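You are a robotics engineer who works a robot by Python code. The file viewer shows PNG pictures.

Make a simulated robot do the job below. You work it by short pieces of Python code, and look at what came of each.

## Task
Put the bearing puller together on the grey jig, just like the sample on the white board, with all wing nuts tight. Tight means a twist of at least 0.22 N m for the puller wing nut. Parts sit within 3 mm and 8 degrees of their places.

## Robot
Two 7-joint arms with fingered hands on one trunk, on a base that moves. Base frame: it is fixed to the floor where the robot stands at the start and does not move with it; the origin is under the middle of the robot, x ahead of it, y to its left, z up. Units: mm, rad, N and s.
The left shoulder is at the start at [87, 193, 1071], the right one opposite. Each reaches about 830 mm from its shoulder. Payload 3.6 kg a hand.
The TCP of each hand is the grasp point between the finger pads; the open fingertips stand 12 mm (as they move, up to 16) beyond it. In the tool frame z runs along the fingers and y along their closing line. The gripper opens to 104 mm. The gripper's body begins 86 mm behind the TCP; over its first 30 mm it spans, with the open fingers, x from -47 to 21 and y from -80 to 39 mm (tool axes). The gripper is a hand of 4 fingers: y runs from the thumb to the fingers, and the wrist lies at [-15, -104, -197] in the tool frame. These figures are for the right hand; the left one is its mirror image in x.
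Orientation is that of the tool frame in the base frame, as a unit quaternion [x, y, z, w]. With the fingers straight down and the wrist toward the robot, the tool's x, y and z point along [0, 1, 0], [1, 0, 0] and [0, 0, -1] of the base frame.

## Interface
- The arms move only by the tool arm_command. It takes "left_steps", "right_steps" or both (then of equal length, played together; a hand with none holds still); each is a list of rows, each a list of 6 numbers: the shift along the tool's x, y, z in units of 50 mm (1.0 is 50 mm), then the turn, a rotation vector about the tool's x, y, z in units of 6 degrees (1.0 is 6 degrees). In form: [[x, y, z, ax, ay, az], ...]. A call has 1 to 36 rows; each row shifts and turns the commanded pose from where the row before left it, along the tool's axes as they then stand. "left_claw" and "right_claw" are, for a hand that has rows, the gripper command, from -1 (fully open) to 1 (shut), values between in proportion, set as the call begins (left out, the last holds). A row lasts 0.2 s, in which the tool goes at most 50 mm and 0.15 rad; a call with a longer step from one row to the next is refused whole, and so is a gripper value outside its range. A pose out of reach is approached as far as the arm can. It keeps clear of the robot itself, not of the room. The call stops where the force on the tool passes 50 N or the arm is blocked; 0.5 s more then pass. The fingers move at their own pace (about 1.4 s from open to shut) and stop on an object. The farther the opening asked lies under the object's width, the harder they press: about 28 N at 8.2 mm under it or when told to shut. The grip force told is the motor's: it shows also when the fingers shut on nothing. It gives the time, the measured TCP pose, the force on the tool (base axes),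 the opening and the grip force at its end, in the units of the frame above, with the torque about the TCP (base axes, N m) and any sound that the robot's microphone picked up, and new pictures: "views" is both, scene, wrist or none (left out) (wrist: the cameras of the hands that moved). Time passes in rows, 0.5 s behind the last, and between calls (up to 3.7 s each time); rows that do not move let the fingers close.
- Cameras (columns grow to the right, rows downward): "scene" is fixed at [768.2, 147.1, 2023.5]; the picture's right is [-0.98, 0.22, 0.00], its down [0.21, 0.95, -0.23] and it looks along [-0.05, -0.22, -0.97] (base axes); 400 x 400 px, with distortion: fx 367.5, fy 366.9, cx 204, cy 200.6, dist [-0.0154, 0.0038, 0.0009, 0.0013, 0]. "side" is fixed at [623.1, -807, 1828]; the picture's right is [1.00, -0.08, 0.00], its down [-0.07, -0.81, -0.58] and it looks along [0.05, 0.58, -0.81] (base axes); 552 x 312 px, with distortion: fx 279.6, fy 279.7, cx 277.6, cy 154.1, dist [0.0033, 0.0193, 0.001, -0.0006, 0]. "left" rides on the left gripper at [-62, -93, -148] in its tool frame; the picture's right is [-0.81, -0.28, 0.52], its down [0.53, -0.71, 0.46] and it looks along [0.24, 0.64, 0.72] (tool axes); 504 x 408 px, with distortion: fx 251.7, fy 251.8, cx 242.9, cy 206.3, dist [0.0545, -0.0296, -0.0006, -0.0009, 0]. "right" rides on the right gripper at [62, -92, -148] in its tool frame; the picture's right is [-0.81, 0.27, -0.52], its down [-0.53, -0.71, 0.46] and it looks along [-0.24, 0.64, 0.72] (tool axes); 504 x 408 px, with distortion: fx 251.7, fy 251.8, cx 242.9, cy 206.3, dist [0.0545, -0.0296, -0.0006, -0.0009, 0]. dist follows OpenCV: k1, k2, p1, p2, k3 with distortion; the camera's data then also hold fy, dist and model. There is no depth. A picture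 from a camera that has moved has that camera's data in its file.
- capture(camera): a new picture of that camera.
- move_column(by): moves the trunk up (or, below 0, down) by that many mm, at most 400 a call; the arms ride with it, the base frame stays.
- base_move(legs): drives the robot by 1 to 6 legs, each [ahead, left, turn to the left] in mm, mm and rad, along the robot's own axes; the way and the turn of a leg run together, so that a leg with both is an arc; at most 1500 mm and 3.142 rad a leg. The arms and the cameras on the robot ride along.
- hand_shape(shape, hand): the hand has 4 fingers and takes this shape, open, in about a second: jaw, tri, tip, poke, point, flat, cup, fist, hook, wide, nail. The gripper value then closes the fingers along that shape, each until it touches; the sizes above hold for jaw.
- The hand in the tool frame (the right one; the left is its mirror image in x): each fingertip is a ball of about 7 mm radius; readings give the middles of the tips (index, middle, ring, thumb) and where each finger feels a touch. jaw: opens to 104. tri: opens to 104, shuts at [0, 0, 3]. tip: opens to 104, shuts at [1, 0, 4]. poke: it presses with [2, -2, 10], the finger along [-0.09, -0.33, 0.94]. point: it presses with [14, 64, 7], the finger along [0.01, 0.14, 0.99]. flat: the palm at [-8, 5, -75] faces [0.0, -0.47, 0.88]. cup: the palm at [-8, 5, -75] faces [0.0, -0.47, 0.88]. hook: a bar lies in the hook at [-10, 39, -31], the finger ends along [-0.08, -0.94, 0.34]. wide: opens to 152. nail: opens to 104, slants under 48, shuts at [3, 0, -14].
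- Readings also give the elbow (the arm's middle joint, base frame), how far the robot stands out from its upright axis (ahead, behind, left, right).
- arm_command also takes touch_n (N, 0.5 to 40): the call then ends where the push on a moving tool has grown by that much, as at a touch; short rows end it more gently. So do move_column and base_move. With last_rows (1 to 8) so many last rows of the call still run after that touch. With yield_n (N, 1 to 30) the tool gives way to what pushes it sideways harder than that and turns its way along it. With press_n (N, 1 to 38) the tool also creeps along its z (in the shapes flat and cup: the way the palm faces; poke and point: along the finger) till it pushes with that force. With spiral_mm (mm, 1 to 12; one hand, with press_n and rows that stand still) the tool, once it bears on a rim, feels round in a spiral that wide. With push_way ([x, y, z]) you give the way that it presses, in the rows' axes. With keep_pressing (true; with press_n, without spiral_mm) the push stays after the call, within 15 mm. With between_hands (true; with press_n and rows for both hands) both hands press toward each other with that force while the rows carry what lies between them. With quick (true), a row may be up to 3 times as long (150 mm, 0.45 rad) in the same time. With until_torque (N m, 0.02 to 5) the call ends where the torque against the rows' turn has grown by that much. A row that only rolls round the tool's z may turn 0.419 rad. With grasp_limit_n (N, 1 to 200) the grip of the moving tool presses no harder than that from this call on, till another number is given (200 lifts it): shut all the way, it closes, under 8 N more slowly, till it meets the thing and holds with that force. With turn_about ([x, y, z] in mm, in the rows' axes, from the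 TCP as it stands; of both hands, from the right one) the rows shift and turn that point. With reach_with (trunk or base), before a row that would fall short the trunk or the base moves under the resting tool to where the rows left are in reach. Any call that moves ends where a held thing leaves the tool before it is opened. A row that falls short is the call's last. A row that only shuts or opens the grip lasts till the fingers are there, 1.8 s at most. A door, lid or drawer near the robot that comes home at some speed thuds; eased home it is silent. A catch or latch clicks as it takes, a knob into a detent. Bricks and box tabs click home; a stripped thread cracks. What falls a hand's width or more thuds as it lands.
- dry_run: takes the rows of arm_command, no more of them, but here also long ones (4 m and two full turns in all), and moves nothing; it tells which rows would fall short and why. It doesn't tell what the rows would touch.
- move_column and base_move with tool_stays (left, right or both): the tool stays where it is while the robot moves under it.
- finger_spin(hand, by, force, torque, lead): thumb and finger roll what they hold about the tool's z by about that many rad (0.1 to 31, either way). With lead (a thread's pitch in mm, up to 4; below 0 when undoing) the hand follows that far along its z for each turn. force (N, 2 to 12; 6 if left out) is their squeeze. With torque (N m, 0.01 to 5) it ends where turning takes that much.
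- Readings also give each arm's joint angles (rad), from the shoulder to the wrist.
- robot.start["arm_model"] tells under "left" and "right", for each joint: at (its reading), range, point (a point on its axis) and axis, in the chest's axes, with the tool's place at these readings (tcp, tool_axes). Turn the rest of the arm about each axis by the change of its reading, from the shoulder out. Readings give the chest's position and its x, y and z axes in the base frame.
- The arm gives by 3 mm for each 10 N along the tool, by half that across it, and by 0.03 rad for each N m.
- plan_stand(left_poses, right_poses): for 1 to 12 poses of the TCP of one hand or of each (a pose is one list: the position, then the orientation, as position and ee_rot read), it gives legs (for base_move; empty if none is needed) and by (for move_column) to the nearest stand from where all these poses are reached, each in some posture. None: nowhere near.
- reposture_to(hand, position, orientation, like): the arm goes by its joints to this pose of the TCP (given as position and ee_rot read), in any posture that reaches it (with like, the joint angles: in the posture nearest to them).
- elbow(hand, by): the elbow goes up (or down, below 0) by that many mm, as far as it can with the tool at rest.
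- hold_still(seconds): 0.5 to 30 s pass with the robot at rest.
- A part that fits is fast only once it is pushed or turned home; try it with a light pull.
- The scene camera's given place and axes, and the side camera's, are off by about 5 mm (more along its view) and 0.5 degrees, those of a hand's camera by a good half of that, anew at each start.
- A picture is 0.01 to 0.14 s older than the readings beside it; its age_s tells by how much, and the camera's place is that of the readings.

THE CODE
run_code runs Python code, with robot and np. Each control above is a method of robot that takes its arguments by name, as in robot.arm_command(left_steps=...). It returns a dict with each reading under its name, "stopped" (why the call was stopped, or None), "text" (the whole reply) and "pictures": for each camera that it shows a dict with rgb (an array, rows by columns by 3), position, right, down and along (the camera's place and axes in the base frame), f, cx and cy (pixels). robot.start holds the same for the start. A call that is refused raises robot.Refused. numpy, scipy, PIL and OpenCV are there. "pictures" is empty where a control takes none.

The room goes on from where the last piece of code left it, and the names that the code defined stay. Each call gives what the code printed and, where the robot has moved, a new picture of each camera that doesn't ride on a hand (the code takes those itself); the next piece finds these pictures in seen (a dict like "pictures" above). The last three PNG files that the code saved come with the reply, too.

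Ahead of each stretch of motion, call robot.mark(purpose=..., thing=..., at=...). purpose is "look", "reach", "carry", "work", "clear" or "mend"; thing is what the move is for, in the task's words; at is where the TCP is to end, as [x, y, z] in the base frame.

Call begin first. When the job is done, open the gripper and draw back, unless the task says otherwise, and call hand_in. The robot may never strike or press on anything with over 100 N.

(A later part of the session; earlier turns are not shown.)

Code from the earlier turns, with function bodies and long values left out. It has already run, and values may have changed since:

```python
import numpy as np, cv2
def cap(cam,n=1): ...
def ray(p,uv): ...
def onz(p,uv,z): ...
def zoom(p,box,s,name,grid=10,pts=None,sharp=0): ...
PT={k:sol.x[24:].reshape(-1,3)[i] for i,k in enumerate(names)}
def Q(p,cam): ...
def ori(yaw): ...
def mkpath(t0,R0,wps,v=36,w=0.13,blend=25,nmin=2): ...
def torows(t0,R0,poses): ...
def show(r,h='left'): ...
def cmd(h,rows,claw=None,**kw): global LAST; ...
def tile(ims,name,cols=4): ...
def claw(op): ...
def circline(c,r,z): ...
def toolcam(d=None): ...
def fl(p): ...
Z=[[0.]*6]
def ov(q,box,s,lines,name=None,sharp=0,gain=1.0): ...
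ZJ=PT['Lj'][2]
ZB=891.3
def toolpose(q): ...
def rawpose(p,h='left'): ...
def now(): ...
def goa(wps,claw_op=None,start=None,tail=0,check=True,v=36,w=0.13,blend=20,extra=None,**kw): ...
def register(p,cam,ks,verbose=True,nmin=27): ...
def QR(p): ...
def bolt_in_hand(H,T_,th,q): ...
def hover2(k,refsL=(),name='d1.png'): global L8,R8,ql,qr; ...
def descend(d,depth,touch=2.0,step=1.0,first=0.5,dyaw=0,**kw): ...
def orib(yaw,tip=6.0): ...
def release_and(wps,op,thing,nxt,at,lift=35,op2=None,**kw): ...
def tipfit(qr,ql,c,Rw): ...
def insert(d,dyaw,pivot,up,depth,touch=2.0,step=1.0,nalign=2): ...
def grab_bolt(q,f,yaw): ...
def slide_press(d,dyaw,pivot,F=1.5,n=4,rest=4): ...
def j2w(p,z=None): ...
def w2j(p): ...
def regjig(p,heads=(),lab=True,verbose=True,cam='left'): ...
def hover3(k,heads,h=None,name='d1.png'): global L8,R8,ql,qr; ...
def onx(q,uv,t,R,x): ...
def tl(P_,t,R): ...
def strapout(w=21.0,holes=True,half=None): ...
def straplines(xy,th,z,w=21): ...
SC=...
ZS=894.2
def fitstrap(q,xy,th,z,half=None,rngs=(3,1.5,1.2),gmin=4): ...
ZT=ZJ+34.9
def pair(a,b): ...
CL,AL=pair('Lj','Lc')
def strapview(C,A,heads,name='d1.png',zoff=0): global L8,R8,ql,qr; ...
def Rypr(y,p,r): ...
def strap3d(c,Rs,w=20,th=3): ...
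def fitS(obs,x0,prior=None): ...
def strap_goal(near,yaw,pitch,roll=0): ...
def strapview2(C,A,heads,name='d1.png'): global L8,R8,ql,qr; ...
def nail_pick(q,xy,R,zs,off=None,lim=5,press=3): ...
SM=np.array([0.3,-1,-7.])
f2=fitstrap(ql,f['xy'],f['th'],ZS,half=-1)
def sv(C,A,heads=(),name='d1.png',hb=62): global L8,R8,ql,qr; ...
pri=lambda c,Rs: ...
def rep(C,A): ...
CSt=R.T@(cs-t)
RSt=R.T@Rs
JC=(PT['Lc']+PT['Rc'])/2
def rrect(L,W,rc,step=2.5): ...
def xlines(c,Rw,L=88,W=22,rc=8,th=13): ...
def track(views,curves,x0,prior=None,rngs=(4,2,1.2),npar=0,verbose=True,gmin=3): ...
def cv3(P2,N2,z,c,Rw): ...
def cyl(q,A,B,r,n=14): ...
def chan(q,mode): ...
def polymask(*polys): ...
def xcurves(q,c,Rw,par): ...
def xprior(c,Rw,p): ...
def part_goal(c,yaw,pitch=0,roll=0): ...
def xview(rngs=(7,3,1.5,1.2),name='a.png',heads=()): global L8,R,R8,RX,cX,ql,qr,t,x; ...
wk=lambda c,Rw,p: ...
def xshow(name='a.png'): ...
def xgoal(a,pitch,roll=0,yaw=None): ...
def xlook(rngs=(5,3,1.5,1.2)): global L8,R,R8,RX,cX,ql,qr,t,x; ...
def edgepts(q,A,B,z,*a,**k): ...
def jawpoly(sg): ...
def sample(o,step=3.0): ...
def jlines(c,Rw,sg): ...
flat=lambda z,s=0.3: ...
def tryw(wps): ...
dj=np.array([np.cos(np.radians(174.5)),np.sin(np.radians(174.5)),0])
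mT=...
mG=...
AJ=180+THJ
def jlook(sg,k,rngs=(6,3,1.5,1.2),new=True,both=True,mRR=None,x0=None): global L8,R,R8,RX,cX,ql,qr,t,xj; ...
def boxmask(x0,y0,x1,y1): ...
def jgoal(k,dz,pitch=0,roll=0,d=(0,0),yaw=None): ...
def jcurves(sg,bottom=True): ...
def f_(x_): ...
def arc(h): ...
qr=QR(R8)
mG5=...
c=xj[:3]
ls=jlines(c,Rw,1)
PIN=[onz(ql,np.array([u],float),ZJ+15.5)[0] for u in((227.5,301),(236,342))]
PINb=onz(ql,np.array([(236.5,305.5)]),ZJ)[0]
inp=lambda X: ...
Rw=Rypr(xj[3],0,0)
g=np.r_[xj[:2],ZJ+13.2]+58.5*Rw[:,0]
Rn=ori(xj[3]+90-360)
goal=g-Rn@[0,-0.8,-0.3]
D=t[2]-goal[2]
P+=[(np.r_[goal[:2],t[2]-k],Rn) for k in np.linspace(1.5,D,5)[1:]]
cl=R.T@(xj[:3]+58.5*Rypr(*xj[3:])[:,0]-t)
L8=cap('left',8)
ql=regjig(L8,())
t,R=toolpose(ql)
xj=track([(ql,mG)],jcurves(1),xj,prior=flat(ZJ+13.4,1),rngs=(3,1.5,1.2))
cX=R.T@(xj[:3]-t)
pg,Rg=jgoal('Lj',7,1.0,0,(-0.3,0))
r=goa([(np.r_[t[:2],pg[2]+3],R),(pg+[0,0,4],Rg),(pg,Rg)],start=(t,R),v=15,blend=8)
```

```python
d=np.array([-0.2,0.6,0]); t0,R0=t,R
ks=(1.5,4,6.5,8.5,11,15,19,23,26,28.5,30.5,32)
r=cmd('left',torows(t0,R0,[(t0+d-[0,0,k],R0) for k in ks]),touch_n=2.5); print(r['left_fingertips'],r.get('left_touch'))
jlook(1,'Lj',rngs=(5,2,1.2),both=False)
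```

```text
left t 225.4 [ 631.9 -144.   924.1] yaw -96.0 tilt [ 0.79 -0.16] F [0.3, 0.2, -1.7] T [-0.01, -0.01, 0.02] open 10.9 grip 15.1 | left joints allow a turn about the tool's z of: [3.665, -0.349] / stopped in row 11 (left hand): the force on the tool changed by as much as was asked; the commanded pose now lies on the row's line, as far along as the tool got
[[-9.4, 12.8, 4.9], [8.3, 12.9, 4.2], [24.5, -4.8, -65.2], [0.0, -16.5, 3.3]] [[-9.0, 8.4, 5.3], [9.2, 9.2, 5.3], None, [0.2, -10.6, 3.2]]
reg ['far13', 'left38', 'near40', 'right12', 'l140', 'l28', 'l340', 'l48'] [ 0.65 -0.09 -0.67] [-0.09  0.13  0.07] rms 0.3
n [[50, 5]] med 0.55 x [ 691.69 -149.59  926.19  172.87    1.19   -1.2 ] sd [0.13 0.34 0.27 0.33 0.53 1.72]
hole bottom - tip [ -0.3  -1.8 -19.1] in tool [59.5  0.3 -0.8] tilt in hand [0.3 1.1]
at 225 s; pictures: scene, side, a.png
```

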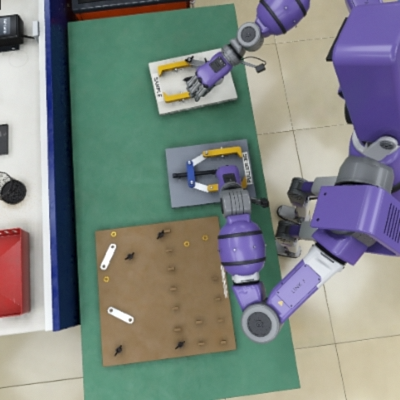

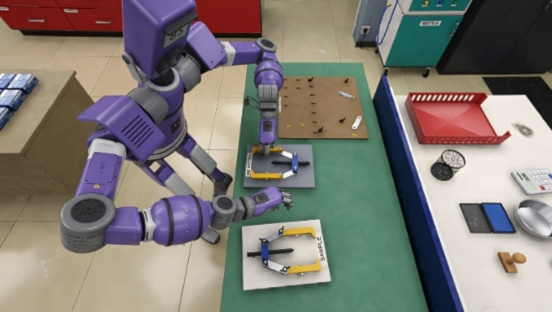

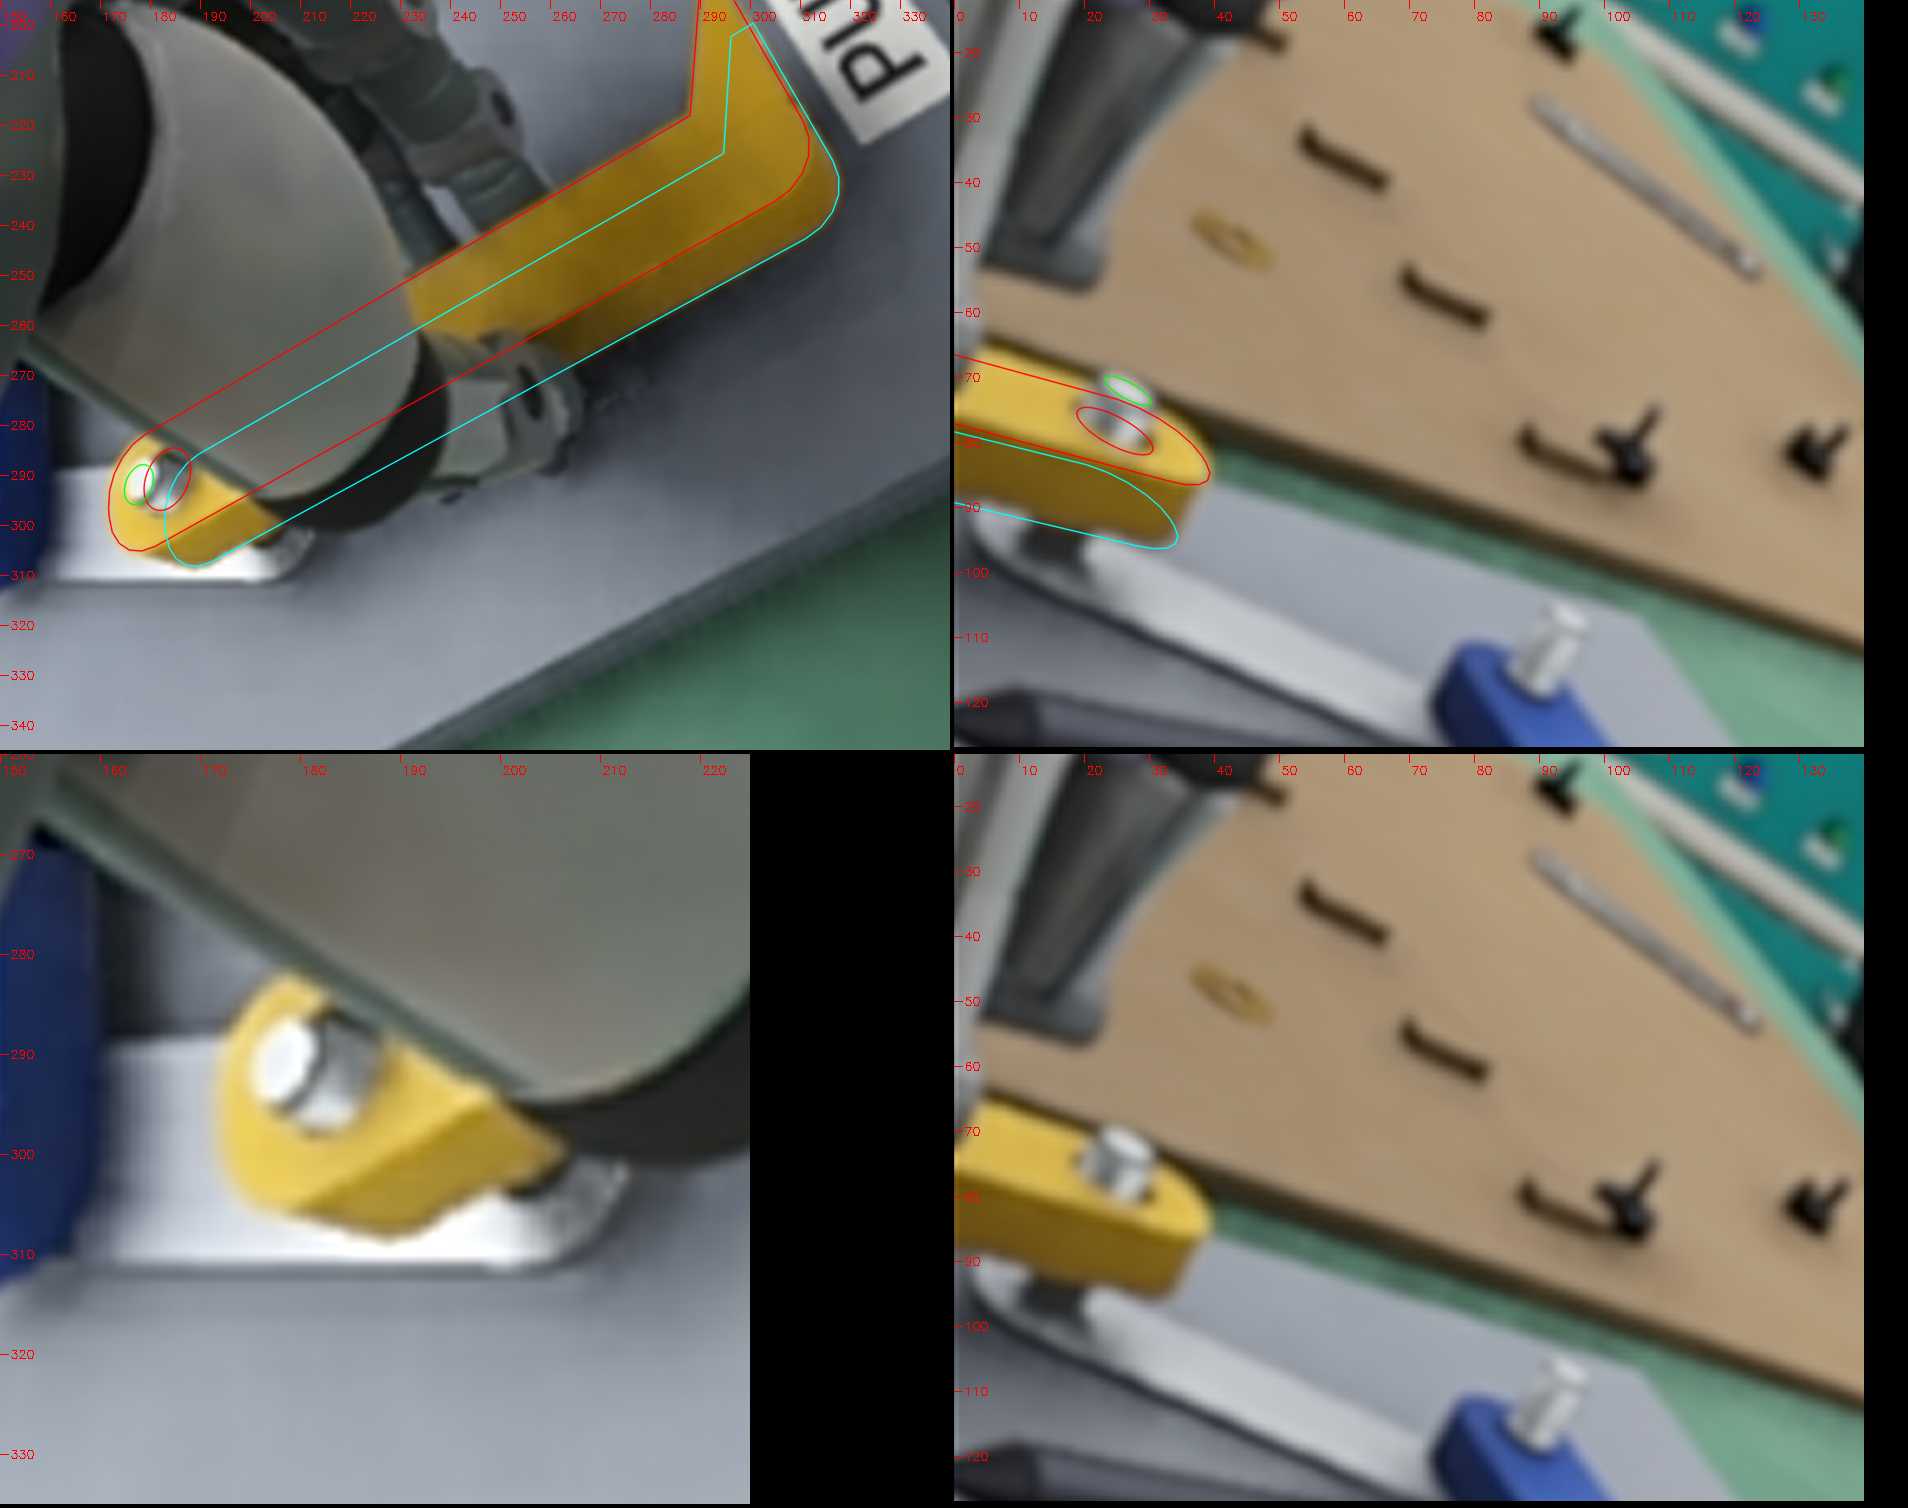

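```python
robot.mark(purpose='clear',thing='left jaw',at=fl(t+[0,0,40]))
r=cmd('left',Z,claw=claw(28)); print(r['left_fingertips'],r.get('left_touch'))
L8=cap('left',8); R8=cap('right',12); ql=regjig(L8,()); qr=QR(R8)
xj=track([(ql,mT),(qr,boxmask(1,72,40,110))],jcurves(1),[*PT['Lj'][:2],914,AJ,0,0],prior=lambda c,Rw,p:[Rw[2,1]/0.01],rngs=(4,2,1.2))
ls=jlines(xj[:3],Rypr(*xj[3:]),1)
tile([ov(ql,(150,195,340,345),5,ls,gain=1.1),ov(qr,(0,55,140,205),5,ls,gain=1.2,sharp=.6)],'a.png',2)
S=cap('scene',16); zoom(S,(90,215,240,370),7,'b.png',sharp=.6)
```

```text
left t 226.9 [ 631.9 -144.1  924.1] yaw -96.0 tilt [ 0.79 -0.16] F [-0.1, 0.2, 0.4] T [0.01, 0.03, -0.05] open 29.3 grip 0.0 | left joints allow a turn about the tool's z of: [3.665, -0.349]
[[-7.5, 21.1, 4.2], [8.9, 21.2, 4.1], [24.4, -7.3, -56.3], [0.0, -22.0, 3.5]] None
reg ['far13', 'left38', 'near40', 'right11', 'l140', 'l28', 'l340', 'l48'] [ 0.76 -0.1  -0.62] [-0.06  0.1   0.07] rms 0.28
n [[60, 7], [18, 16]] med 0.5 x [ 6.9197e+02 -1.4659e+02  9.1574e+02  1.7417e+02 -7.2000e-01 -2.6300e+00] sd [0.08 0.13 0.12 0.22 0.35 0.91]
at 227 s; pictures: scene, side, a.png, b.png
```

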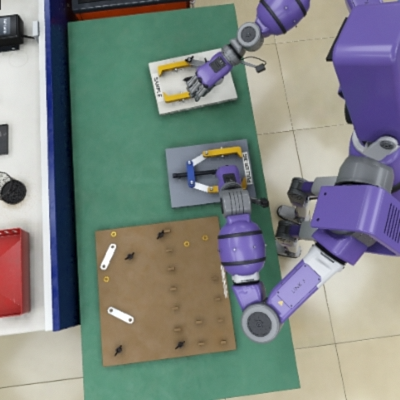

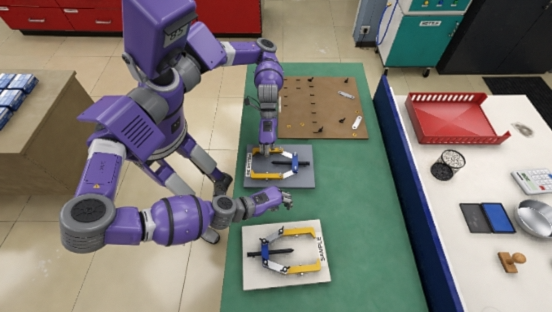

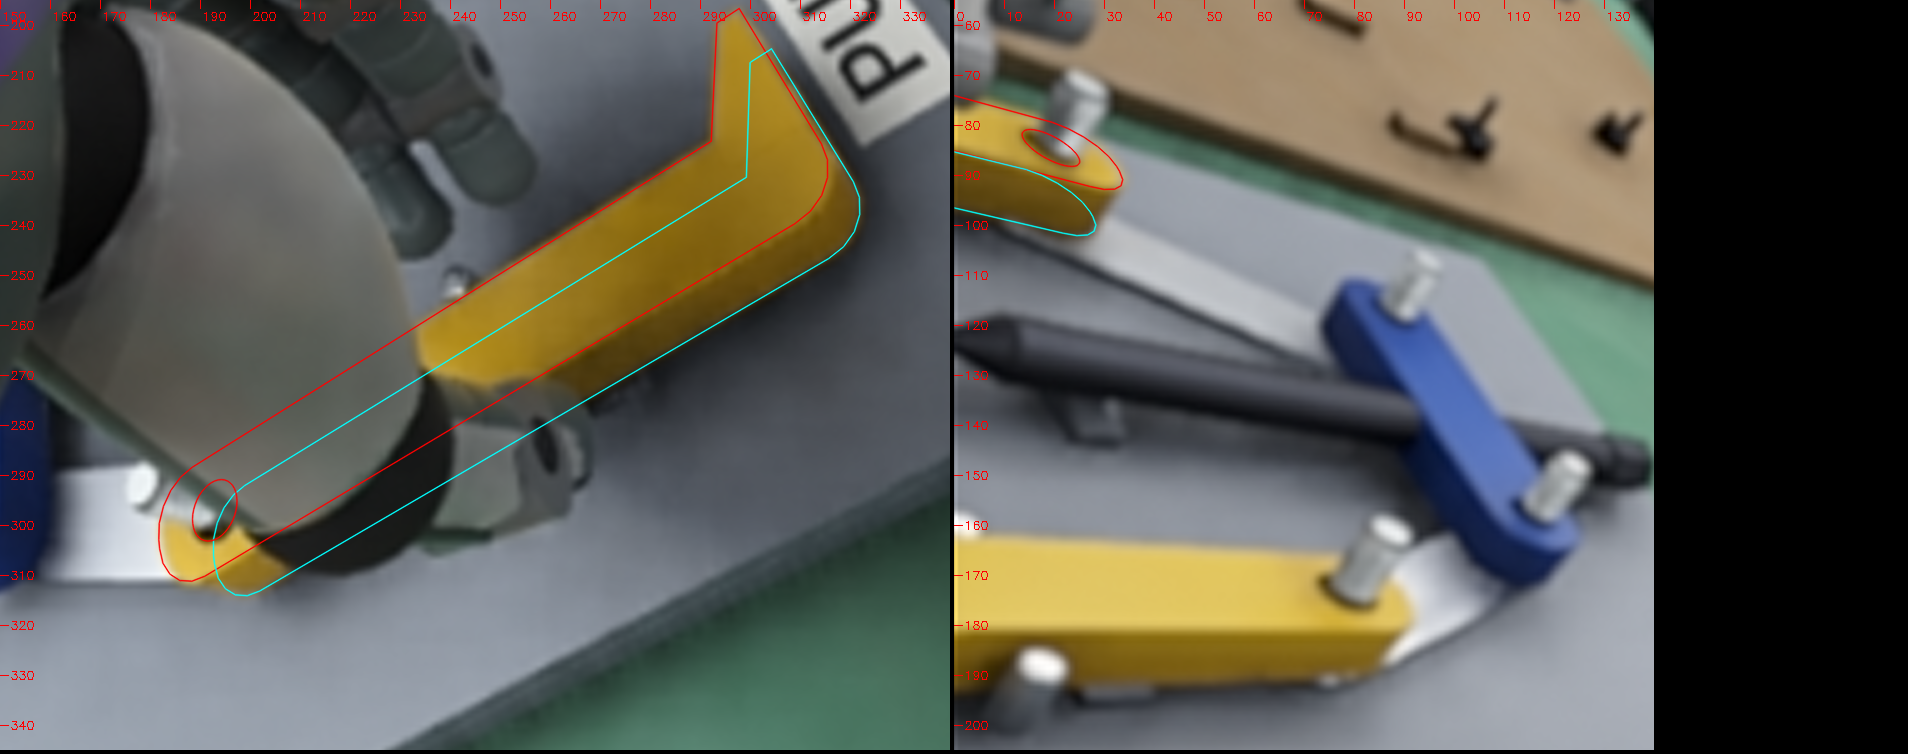

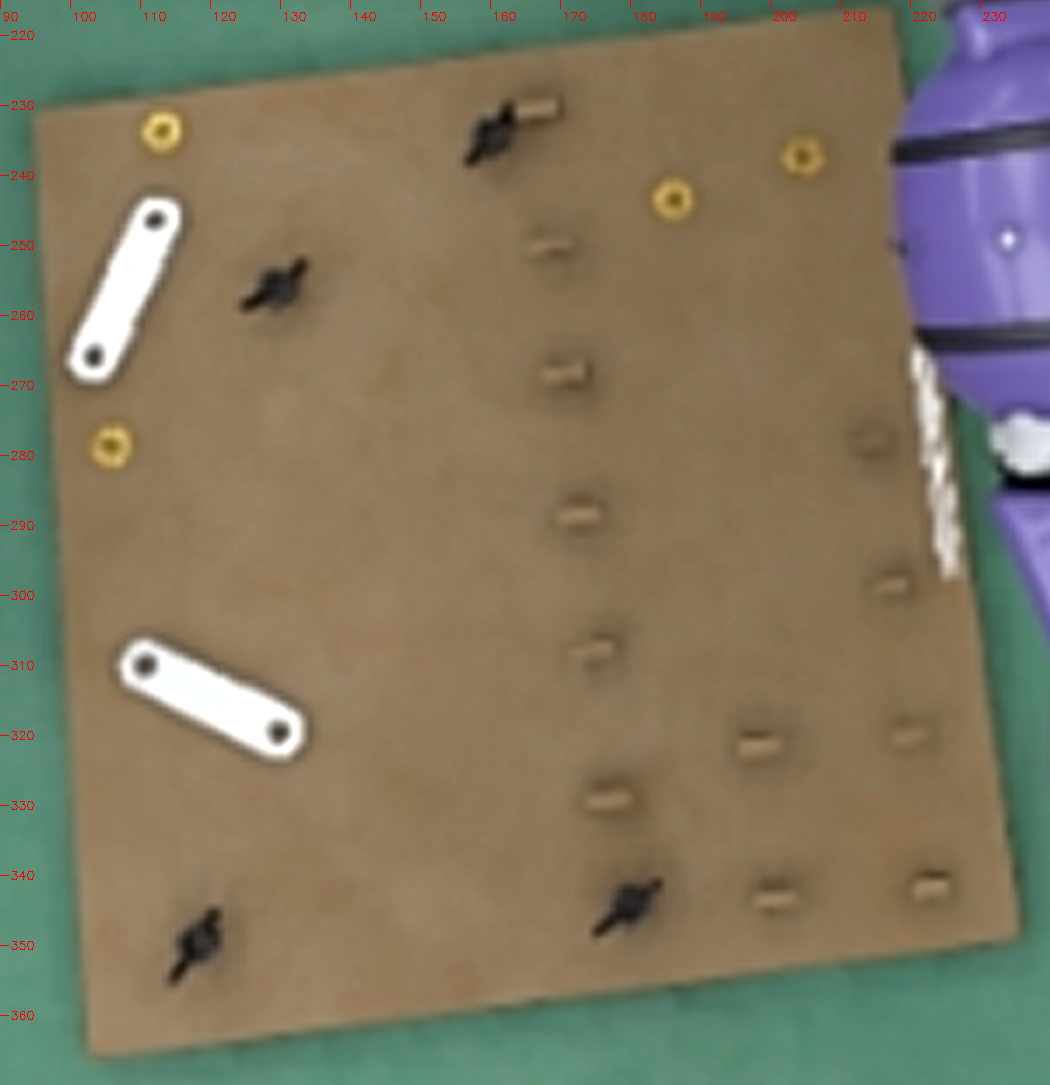

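```python
t,R=now(); R2=ori(SC['S3'][1]-90); p2=np.r_[SC['S3'][0],ZB+14]-R2@SM
robot.mark(purpose='reach',thing='upper left strap',at=fl(p2-[0,0,14]))
r=goa([(t+[0,0,36],R),(np.r_[p2[:2]+[-40,-10],955],R2),(np.r_[p2[:2],932],R2)],v=44,blend=22)
r=robot.hand_shape(shape='nail',hand='left'); LAST=r; show(r); print(r['left_fingertips'])
t,R=now()
r=cmd('left',torows(t,R,[(np.r_[p2[:2],z],R2) for z in (931,929,925,918,910,904,901)]),claw=claw(27)); print(r['left_fingertips'])
L8=cap('left',8); ql=Q(L8,'left'); f=fitstrap(ql,SC['S3'][0],SC['S3'][1],ZS,half=-1); print(f)
ov(ql,(165,170,385,380),5,straplines(f['xy'],f['th'],ZS,20),'a.png',gain=1.2); print(toolpose(ql))
```

```text
left t 230.1 [1045.9  -12.7  934.5] yaw -34.4 tilt [0.1  0.05] F [-0.3, -0.5, 0.1] T [-0.02, 0.01, -0.02] open 28.9 grip 0.1 | left joints allow a turn about the tool's z of: [0.524, -1.571]
left t 230.9 [1045.8  -12.8  934.2] yaw -34.5 tilt [0.35 0.31] F [-0.3, -0.3, 0.5] T [0.0, -0.02, 0.01] open 102.9 grip 0.1 | 
[[-0.8, 56.6, 3.3], [8.3, -3.6, -45.9], [24.8, -7.5, -55.3], [-0.9, -58.7, 2.2]]
left t 232.8 [1050.2  -16.5  899.2] yaw -34.5 tilt [ 0.16 -0.3 ] F [0.6, 0.0, 0.6] T [0.01, -0.02, -0.01] open 28.6 grip 1.6 | left joints allow a turn about the tool's z of: [0.349, -1.571]
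[[-1.6, 19.8, -14.0], [8.7, -4.4, -47.5], [24.8, -7.5, -55.3], [-1.6, -23.1, -15.2]]
{'xy': array([1046.25061455,  -13.25161835]), 'th': np.float64(54.45805051759419), 'dr': np.float64(0.0), 'rms': 0.22140853192661264, 'n': 45}
(array([1050.35303877,  -15.76330339,  899.5065333 ]), array([[ 0.56412188,  0.82568958,  0.0017947 ],
       [ 0.82568463, -0.56410695, -0.00531455],
       [-0.00337576,  0.00447991, -0.99998427]]))
at 233 s; pictures: scene, side, a.png
```

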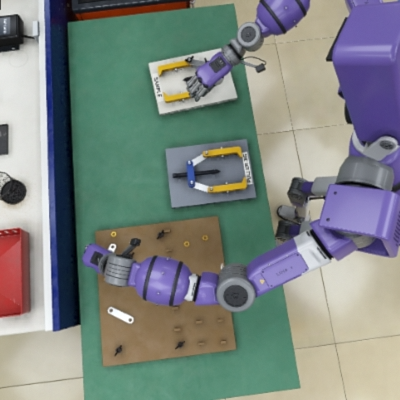

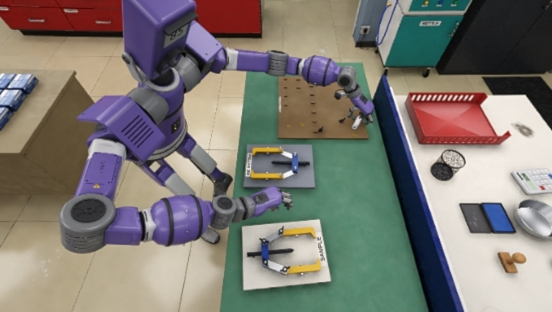

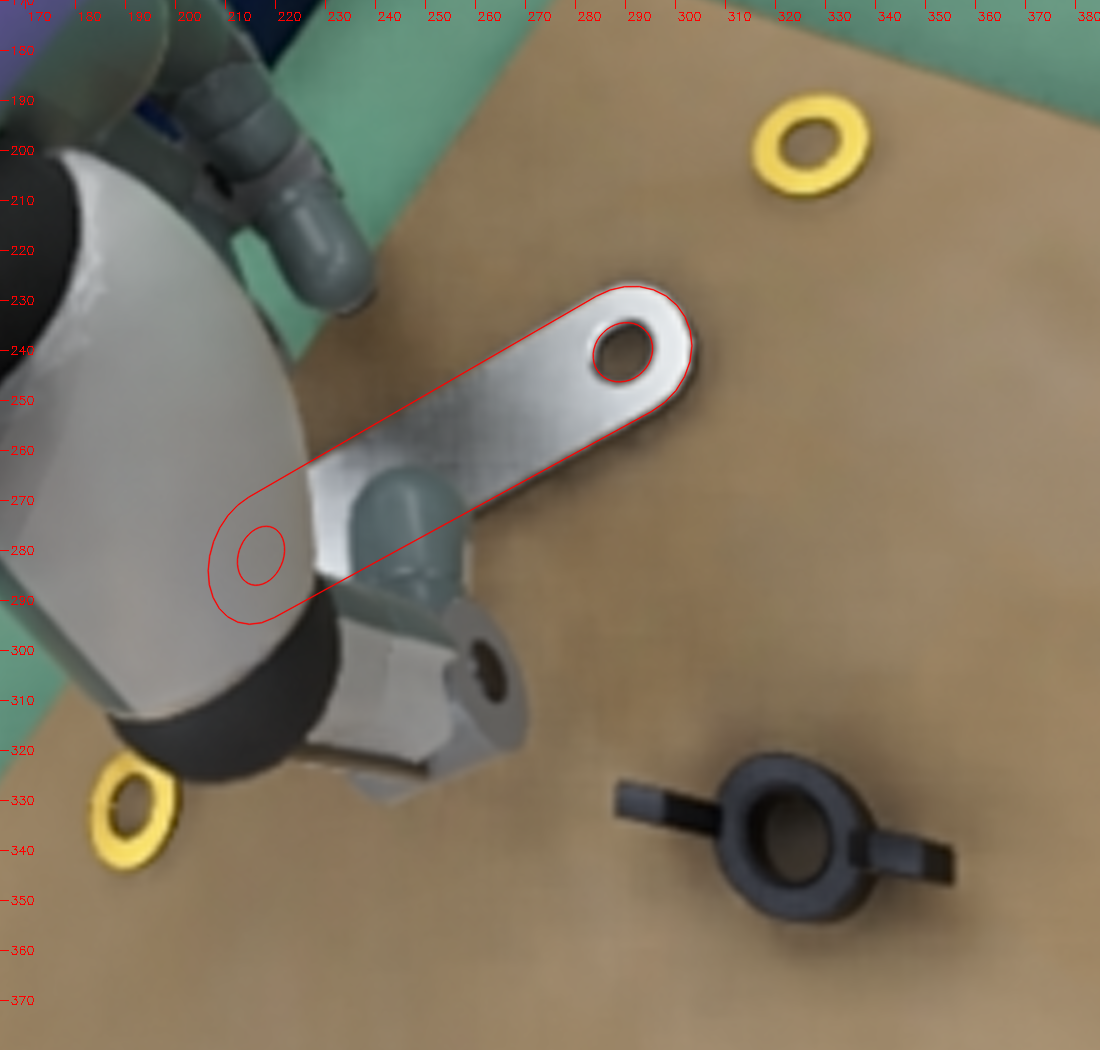

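```python
LN2=L8; qN2=ql; t,R=toolpose(ql)
R2=ori(f['th']-90+0.5); tf=np.r_[f['xy'],ZB]-R2@SM
for uv in [(288.5,327),(288.5,332.5),(297.5,331)]:
    X=onz(ql,np.array([uv],float),909)[0]; print(X.round(1),(R2.T@(X-tf)).round(1))
tc=toolcam()
for uv in [(262.5,304),(269,318),(245,329)]:
    d=ray(tc,np.array(uv,float))[0]; print(uv,[(tc['position']+d*(xx-tc['position'][0])/d[0]).round(1) for xx in(-12,-9,8)])
```

```text
[994.6   6.1 909. ] [-13.5 -54.4 -24.7]
[993.3   8.4 909. ] [-12.4 -56.8 -24.7]
[989.5   5.  909. ] [-17.4 -58.  -24.7]
(262.5, 304) [array([-12. , -48.8, -30.7]), array([ -9. , -46.1, -23.3]), array([  8. , -30.8,  18.6])]
(269, 318) [array([-12. , -55.5, -28.6]), array([ -9. , -53.2, -21.1]), array([  8. , -40.2,  21.6])]
(245, 329) [array([-12. , -63.5, -56.4]), array([ -9. , -61.7, -50.6]), array([  8. , -51.5, -17.6])]
at 233 s; pictures: none, as the robot has not moved
```

```python
def nail_pick(q,xy,R,zs,off=None,lim=5,press=3,op=None,n=7):
    off=SM if off is None else off
    t0,R0=toolpose(q); p1=np.r_[xy,zs+3]-R@off
    goa([(p1,R)],op,start=(t0,R0),v=7)
    dn=[float(x) for x in R.T@[0,0,-1.]]
    r=cmd('left',Z*n,press_n=press,push_way=dn); t,R1=now(); print(r.get('left_mean force'),r['left_fingertips'],'tips over surface',((t+np.array(r['left_fingertips'])@R1.T)[[0,3],2]-zs).round(1))
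    r=cmd('left',Z*3,claw=1,grasp_limit_n=lim,press_n=press,push_way=dn); print(r.get('left_mean force'),r['left_fingertips']); return r
def strap_pick(key,f,op=None):
    global L8,ql,t,R,CSt,RSt,f2
    R2=ori(f['th']-90+0.5)
    r=nail_pick(ql,f['xy'],R2,ZB,op=op); print(r.get('left_touch'))
    L8=cap('left',6); ql=Q(L8,'left'); f2=fitstrap(ql,f['xy'],f['th'],ZS,half=-1,rngs=(4,2,1.2)); print(f2)
    t,R=toolpose(ql); print('centre in tool',(R.T@(np.r_[f2['xy'],ZS]-t)).round(1),t)
    ov(ql,(165,170,385,380),5,straplines(f2['xy'],f2['th'],ZS,20),'a.png',gain=1.1)
robot.mark(purpose='reach',thing='upper left strap',at=fl(tf))
strap_pick('S3',f,op=23)
```

```text
left t 234.1 [1047.1  -13.9  887. ] yaw -35.3 tilt [-0.26  0.25] F [0.0, 0.0, 0.9] T [0.01, 0.01, 0.0] open 22.7 grip 0.1 | left joints allow a turn about the tool's z of: [0.349, -1.571]
left t 235.8 [1049.   -14.   883.1] yaw -35.3 tilt [-0.16  0.31] F [-0.8, -0.1, 1.8] T [-0.03, 0.01, 0.0] open 24.3 grip 0.1 | left joints allow a turn about the tool's z of: [0.349, -1.571]
[0.07, 0.08, 1.29] [[-1.6, 19.1, -14.3], [9.0, -3.5, -47.2], [24.8, -7.5, -55.3], [-2.7, -20.3, -14.7]] tips over surface [7.  7.6]
left t 237.3 [1049.   -13.9  883.3] yaw -35.3 tilt [-0.26  0.25] F [0.2, 0.9, 2.0] T [-0.03, -0.01, -0.02] open 16.5 grip 5.0 | left joints allow a turn about the tool's z of: [0.349, -1.571]
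[0.41, 0.1, 3.02] [[-3.0, 15.0, -14.1], [8.9, -3.2, -54.7], [25.6, -6.7, -62.7], [-4.0, -16.2, -14.9]]
[[-1.0, 11.4, -8.9], None, None, [-1.2, -9.7, -9.7]]
{'xy': array([1048.03030843,  -15.19718005]), 'th': np.float64(54.67403469340805), 'dr': np.float64(0.0), 'rms': 0.15638738451586598, 'n': 45}
centre in tool [-0.2  1.  -9.8] [1047.24737323  -14.42841122  884.40722455]
at 237 s; pictures: scene, side, a.png
```

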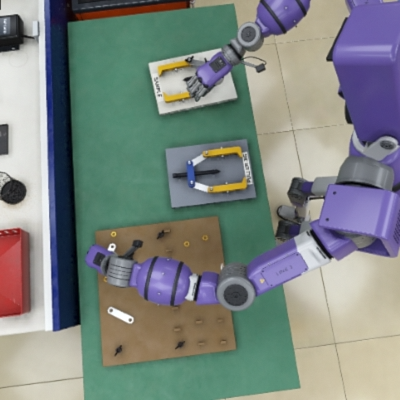

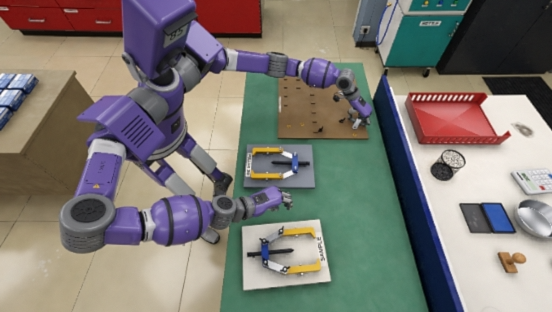

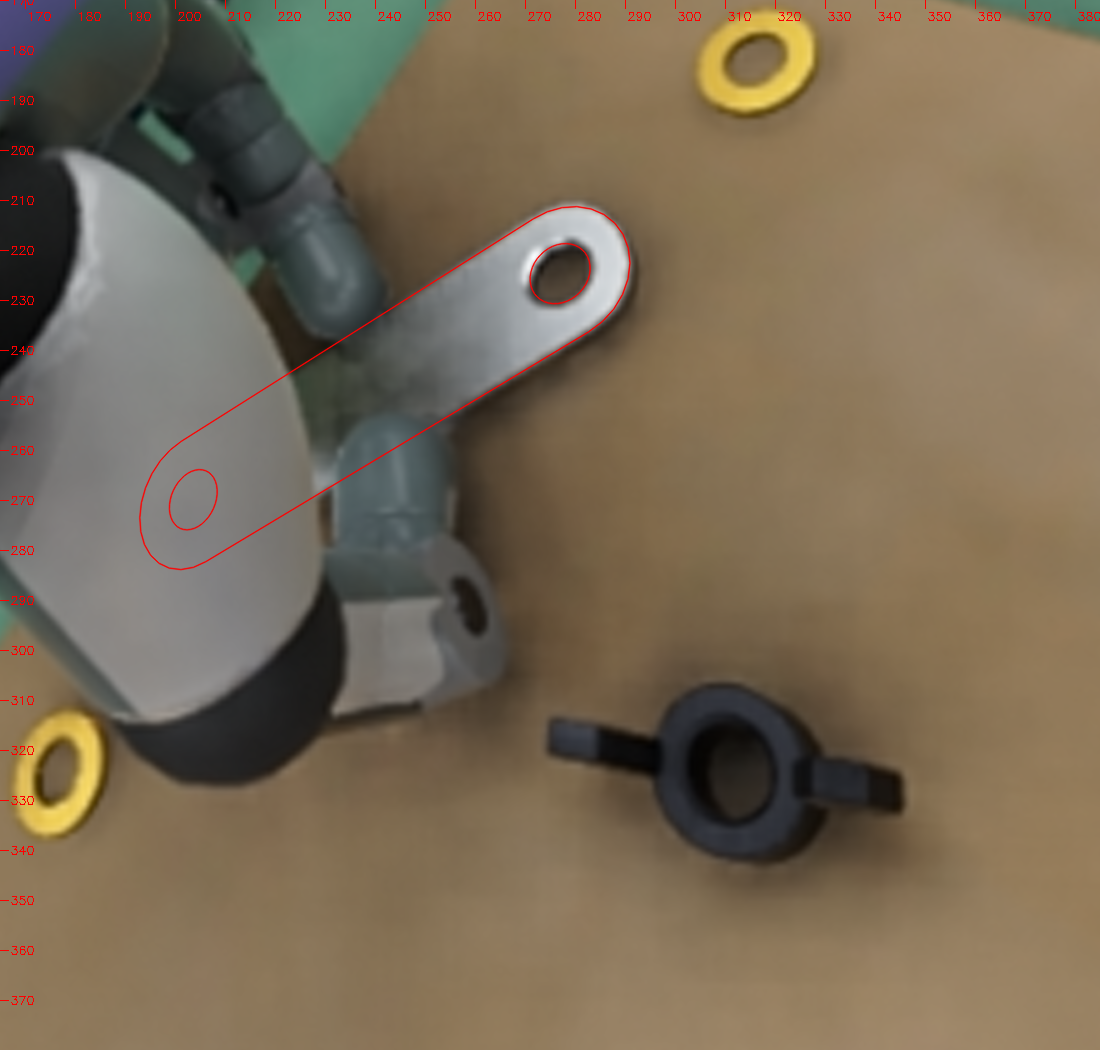

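```python
LN2b=L8; qN2b=ql
def strap_carry(C,A,thing,via=None):
    global CSt,RSt,t,R
    CSt=np.array([0.1,-0.4,-8.2]); RSt=R.T@Rypr(f2['th'],-12,0)
    near=np.array(C[:2])-32*np.array([np.cos(np.radians(A)),np.sin(np.radians(A))])
    pg,Rg=strap_goal((*near,ZT+12),A,-3); print(pg)
    robot.mark(purpose='carry',thing=thing,at=fl(pg-[0,0,27]))
    t,R=now()
    pre=[(t+[0,0,6],R),(t+[0,0,15],R)]
    poses=pre+mkpath(pre[-1][0],R,[(t+[-15,-15,62],R)]+(via or [])+[(pg+[0,0,14],Rg),(pg,Rg)],v=45,w=0.142,blend=22)
    rows=torows(t,R,poses); x_=robot.dry_run(left_steps=rows); print(len(rows),x_['text'][:200]); assert 'every row' in x_['text']
    r=cmd('left',rows); print(r.get('left_touch')); return near
nearL=strap_carry(CL,AL,'upper left strap')
sv(CL,AL)
```

```text
[ 718.43913168 -163.39258565  937.92758124]
16 every row is in reach
left fingertips at the last pose, as now bent (base frame): [[710.0, -176.0, 949.0], [735.0, -169.0, 987.0], [752.0, -175.0, 993.0], [726.0, -149.0, 950.0]]
left t 241.1 [ 719.8 -164.9  934.1] yaw -120.4 tilt [-7.64  4.56] F [0.1, 0.9, -0.2] T [0.03, 0.02, -0.03] open 15.5 grip 5.2 | left joints allow a turn about the tool's z of: [2.443, -3.316]
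[[0.7, 9.4, -7.7], None, None, [0.7, -10.1, -7.8]]
reg ['far24', 'left37', 'near40', 'right19', 'l129', 'l340'] [-0.94  0.65 -1.77] [-0.06 -0.01  0.13] rms 0.34
model near [3.1 0.3 8.6] far [ 3.1  0.4 11.9]
at 241 s; pictures: scene, side, d1.png
```

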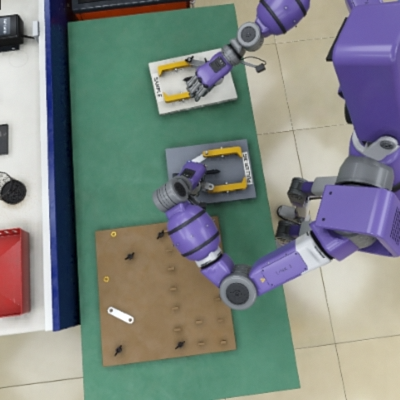

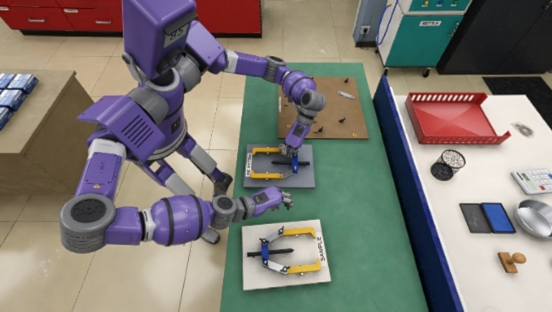

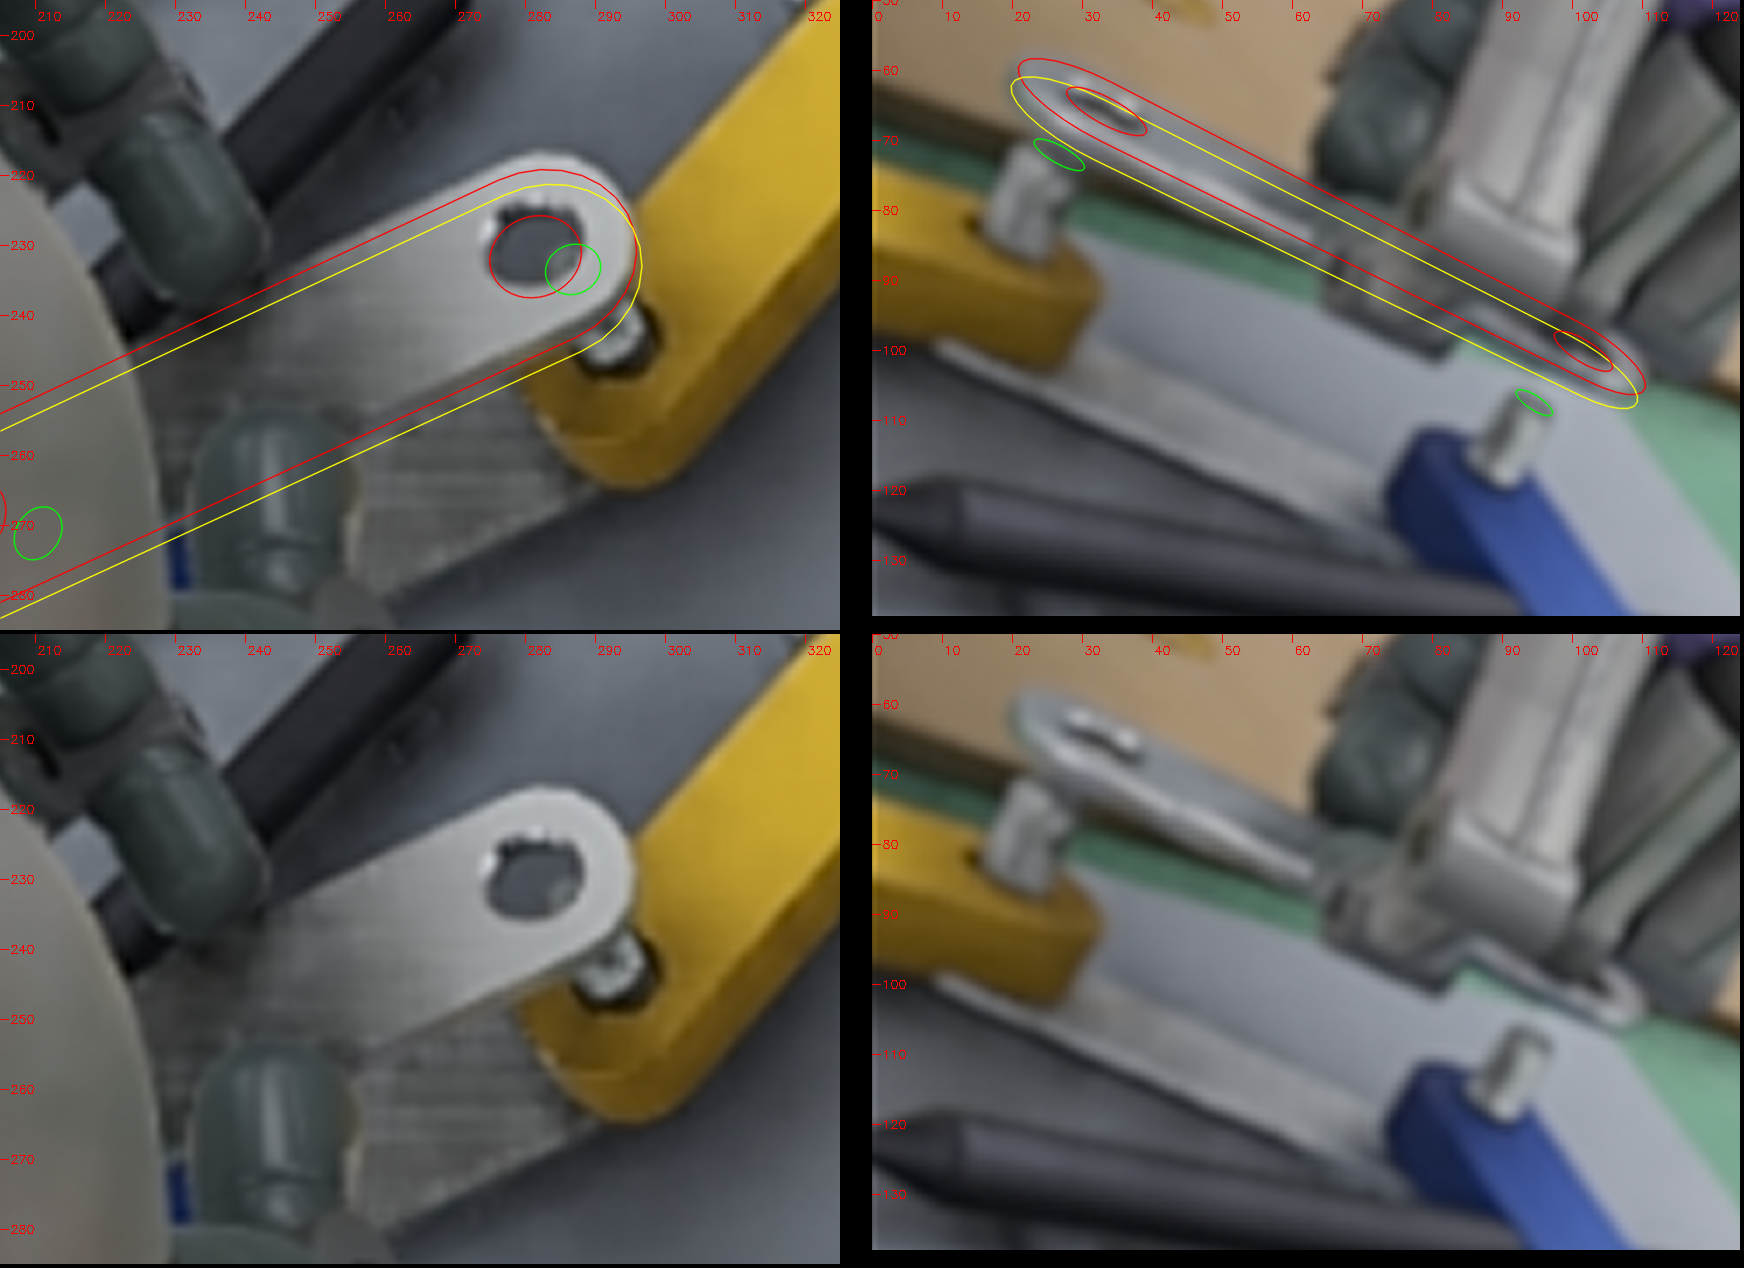

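```python
t,R=toolpose(ql)
obs=[('pt',ql,(-32,0,0),(281.2,229.8),0.4),('pt',qr,(-32,0,0),(32.7+1.1,65.2),0.5),('pt',qr,(32,0,0),(102+.7,99.7),1.0),
('ln',ql,(-32,-10,0),(32,-10,0),(250,231),0.4),('ln',ql,(-32,-10,0),(32,-10,0),(270,221.3),0.4),('ln',ql,(-32,10,0),(32,10,0),(272,248.3),0.6),
('arc',ql,np.array([-32,0,0.]),10,(295.5,229),0.3),('arc',ql,np.array([-32,0,0.]),10,(283,216.8),0.3),
('ln',qr,(-32,-10,-3),(32,-10,-3),(50+1,80.3),0.7),('ln',qr,(-32,-10,-3),(32,-10,-3),(95+.7,102.3),0.7)]
pri=lambda c,Rs:list((R.T@(c-t)-[0,-0.3,-8.8])/[1.2,0.6,1.0])+[(R.T@Rs)[2,1]/0.05]
cs,Rs=fitS(obs,np.r_[t+R@CSt,AL,-3,0],pri); rep(CL,AL)
ls=strap3d(cs,Rs)+[(circline(PT[k][:2],2.9,ZT),1) for k in('Lj','Lc')]
tile([ov(ql,(215,205,315,275),9,ls,gain=1.2,sharp=.3),ov(qr,(10,50,120,125),8.4,ls,sharp=.7,gain=1.0)],'a.png',2)
```

```text
cost 2.2 x [ 722.5 -163.6  943.8  -29.6   -2.8   -2.2] sd [0.3 0.3 0.4 0.9 0.9 2.1]
near [ 2.5 -0.2  9.9] far [ 2.9  0.7 13.1] in tool [-0.4 -0.1 -9.4]
at 241 s; pictures: a.png
```

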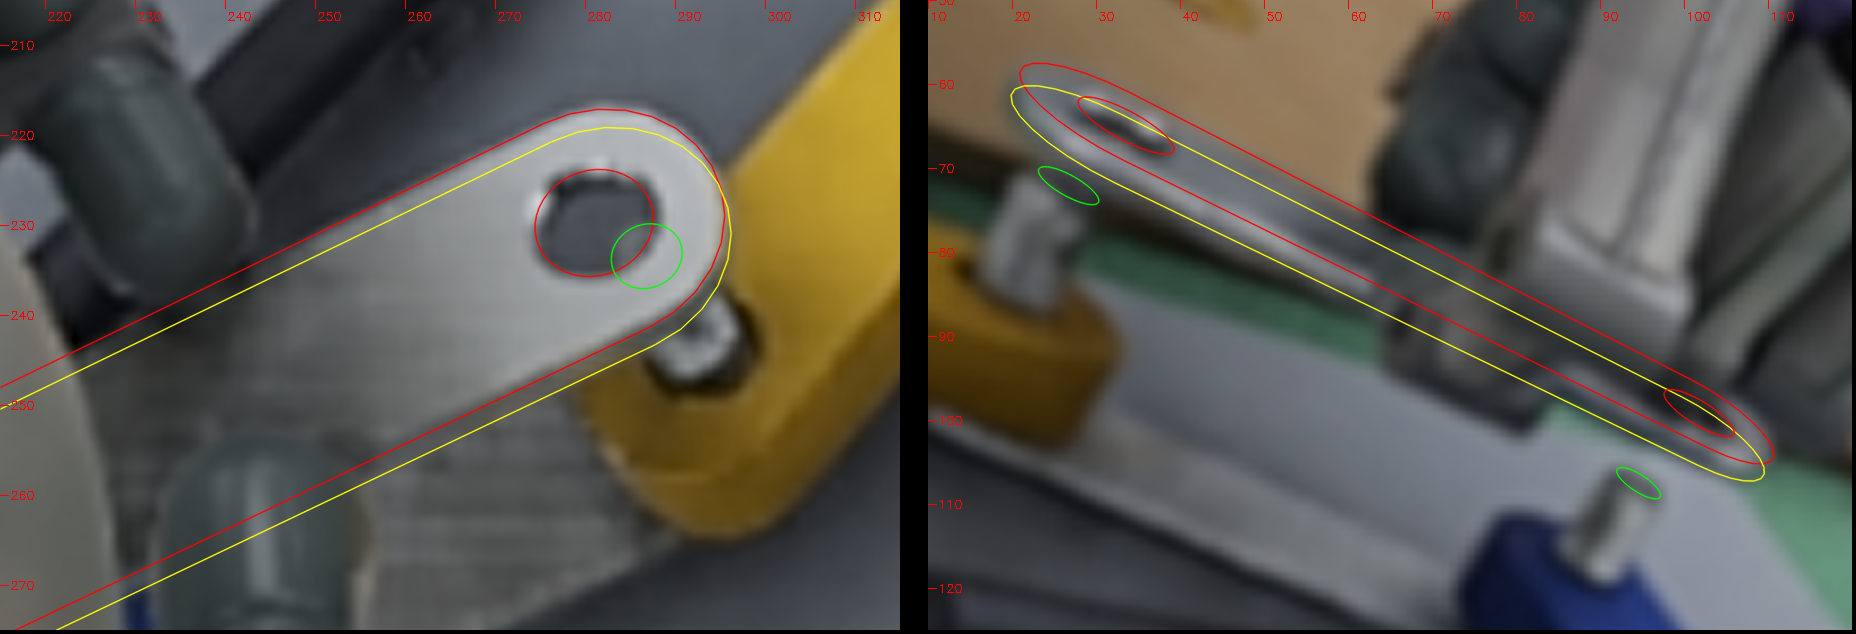

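```python
CSt=R.T@(cs-t); RSt=R.T@Rs; d=np.array([-3.0,-0.1,0])
r=cmd('left',torows(t,R,[(t+d*u-[0,0,k],R) for u,k in((.6,1),(1,2.5),(1,5),(1,7.5),(1,10),(1,12.5),(1,15),(1,17))]),touch_n=2.5); print(r.get('left_touch'))
sv(CL,AL)
```

```text
left t 242.9 [ 716.2 -164.8  924.5] yaw -120.4 tilt [-7.64  4.56] F [0.4, 0.4, -0.5] T [0.0, 0.0, -0.01] open 15.5 grip 5.1 | left joints allow a turn about the tool's z of: [2.443, -3.316] / stopped in row 7 (left hand): the force on the tool changed by as much as was asked; the commanded pose now lies on the row's line, as far along as the tool got
[[1.4, 9.8, -8.1], None, None, [1.2, -10.2, -7.9]]
reg ['far21', 'left36', 'near40', 'right19', 'l129', 'l340'] [ 0.31  1.28 -0.37] [-0.12  0.01  0.01] rms 0.34
model near [-1.8 -0.3  1.6] far [-1.3  0.7  4.6]
at 243 s; pictures: scene, side, d1.png
```

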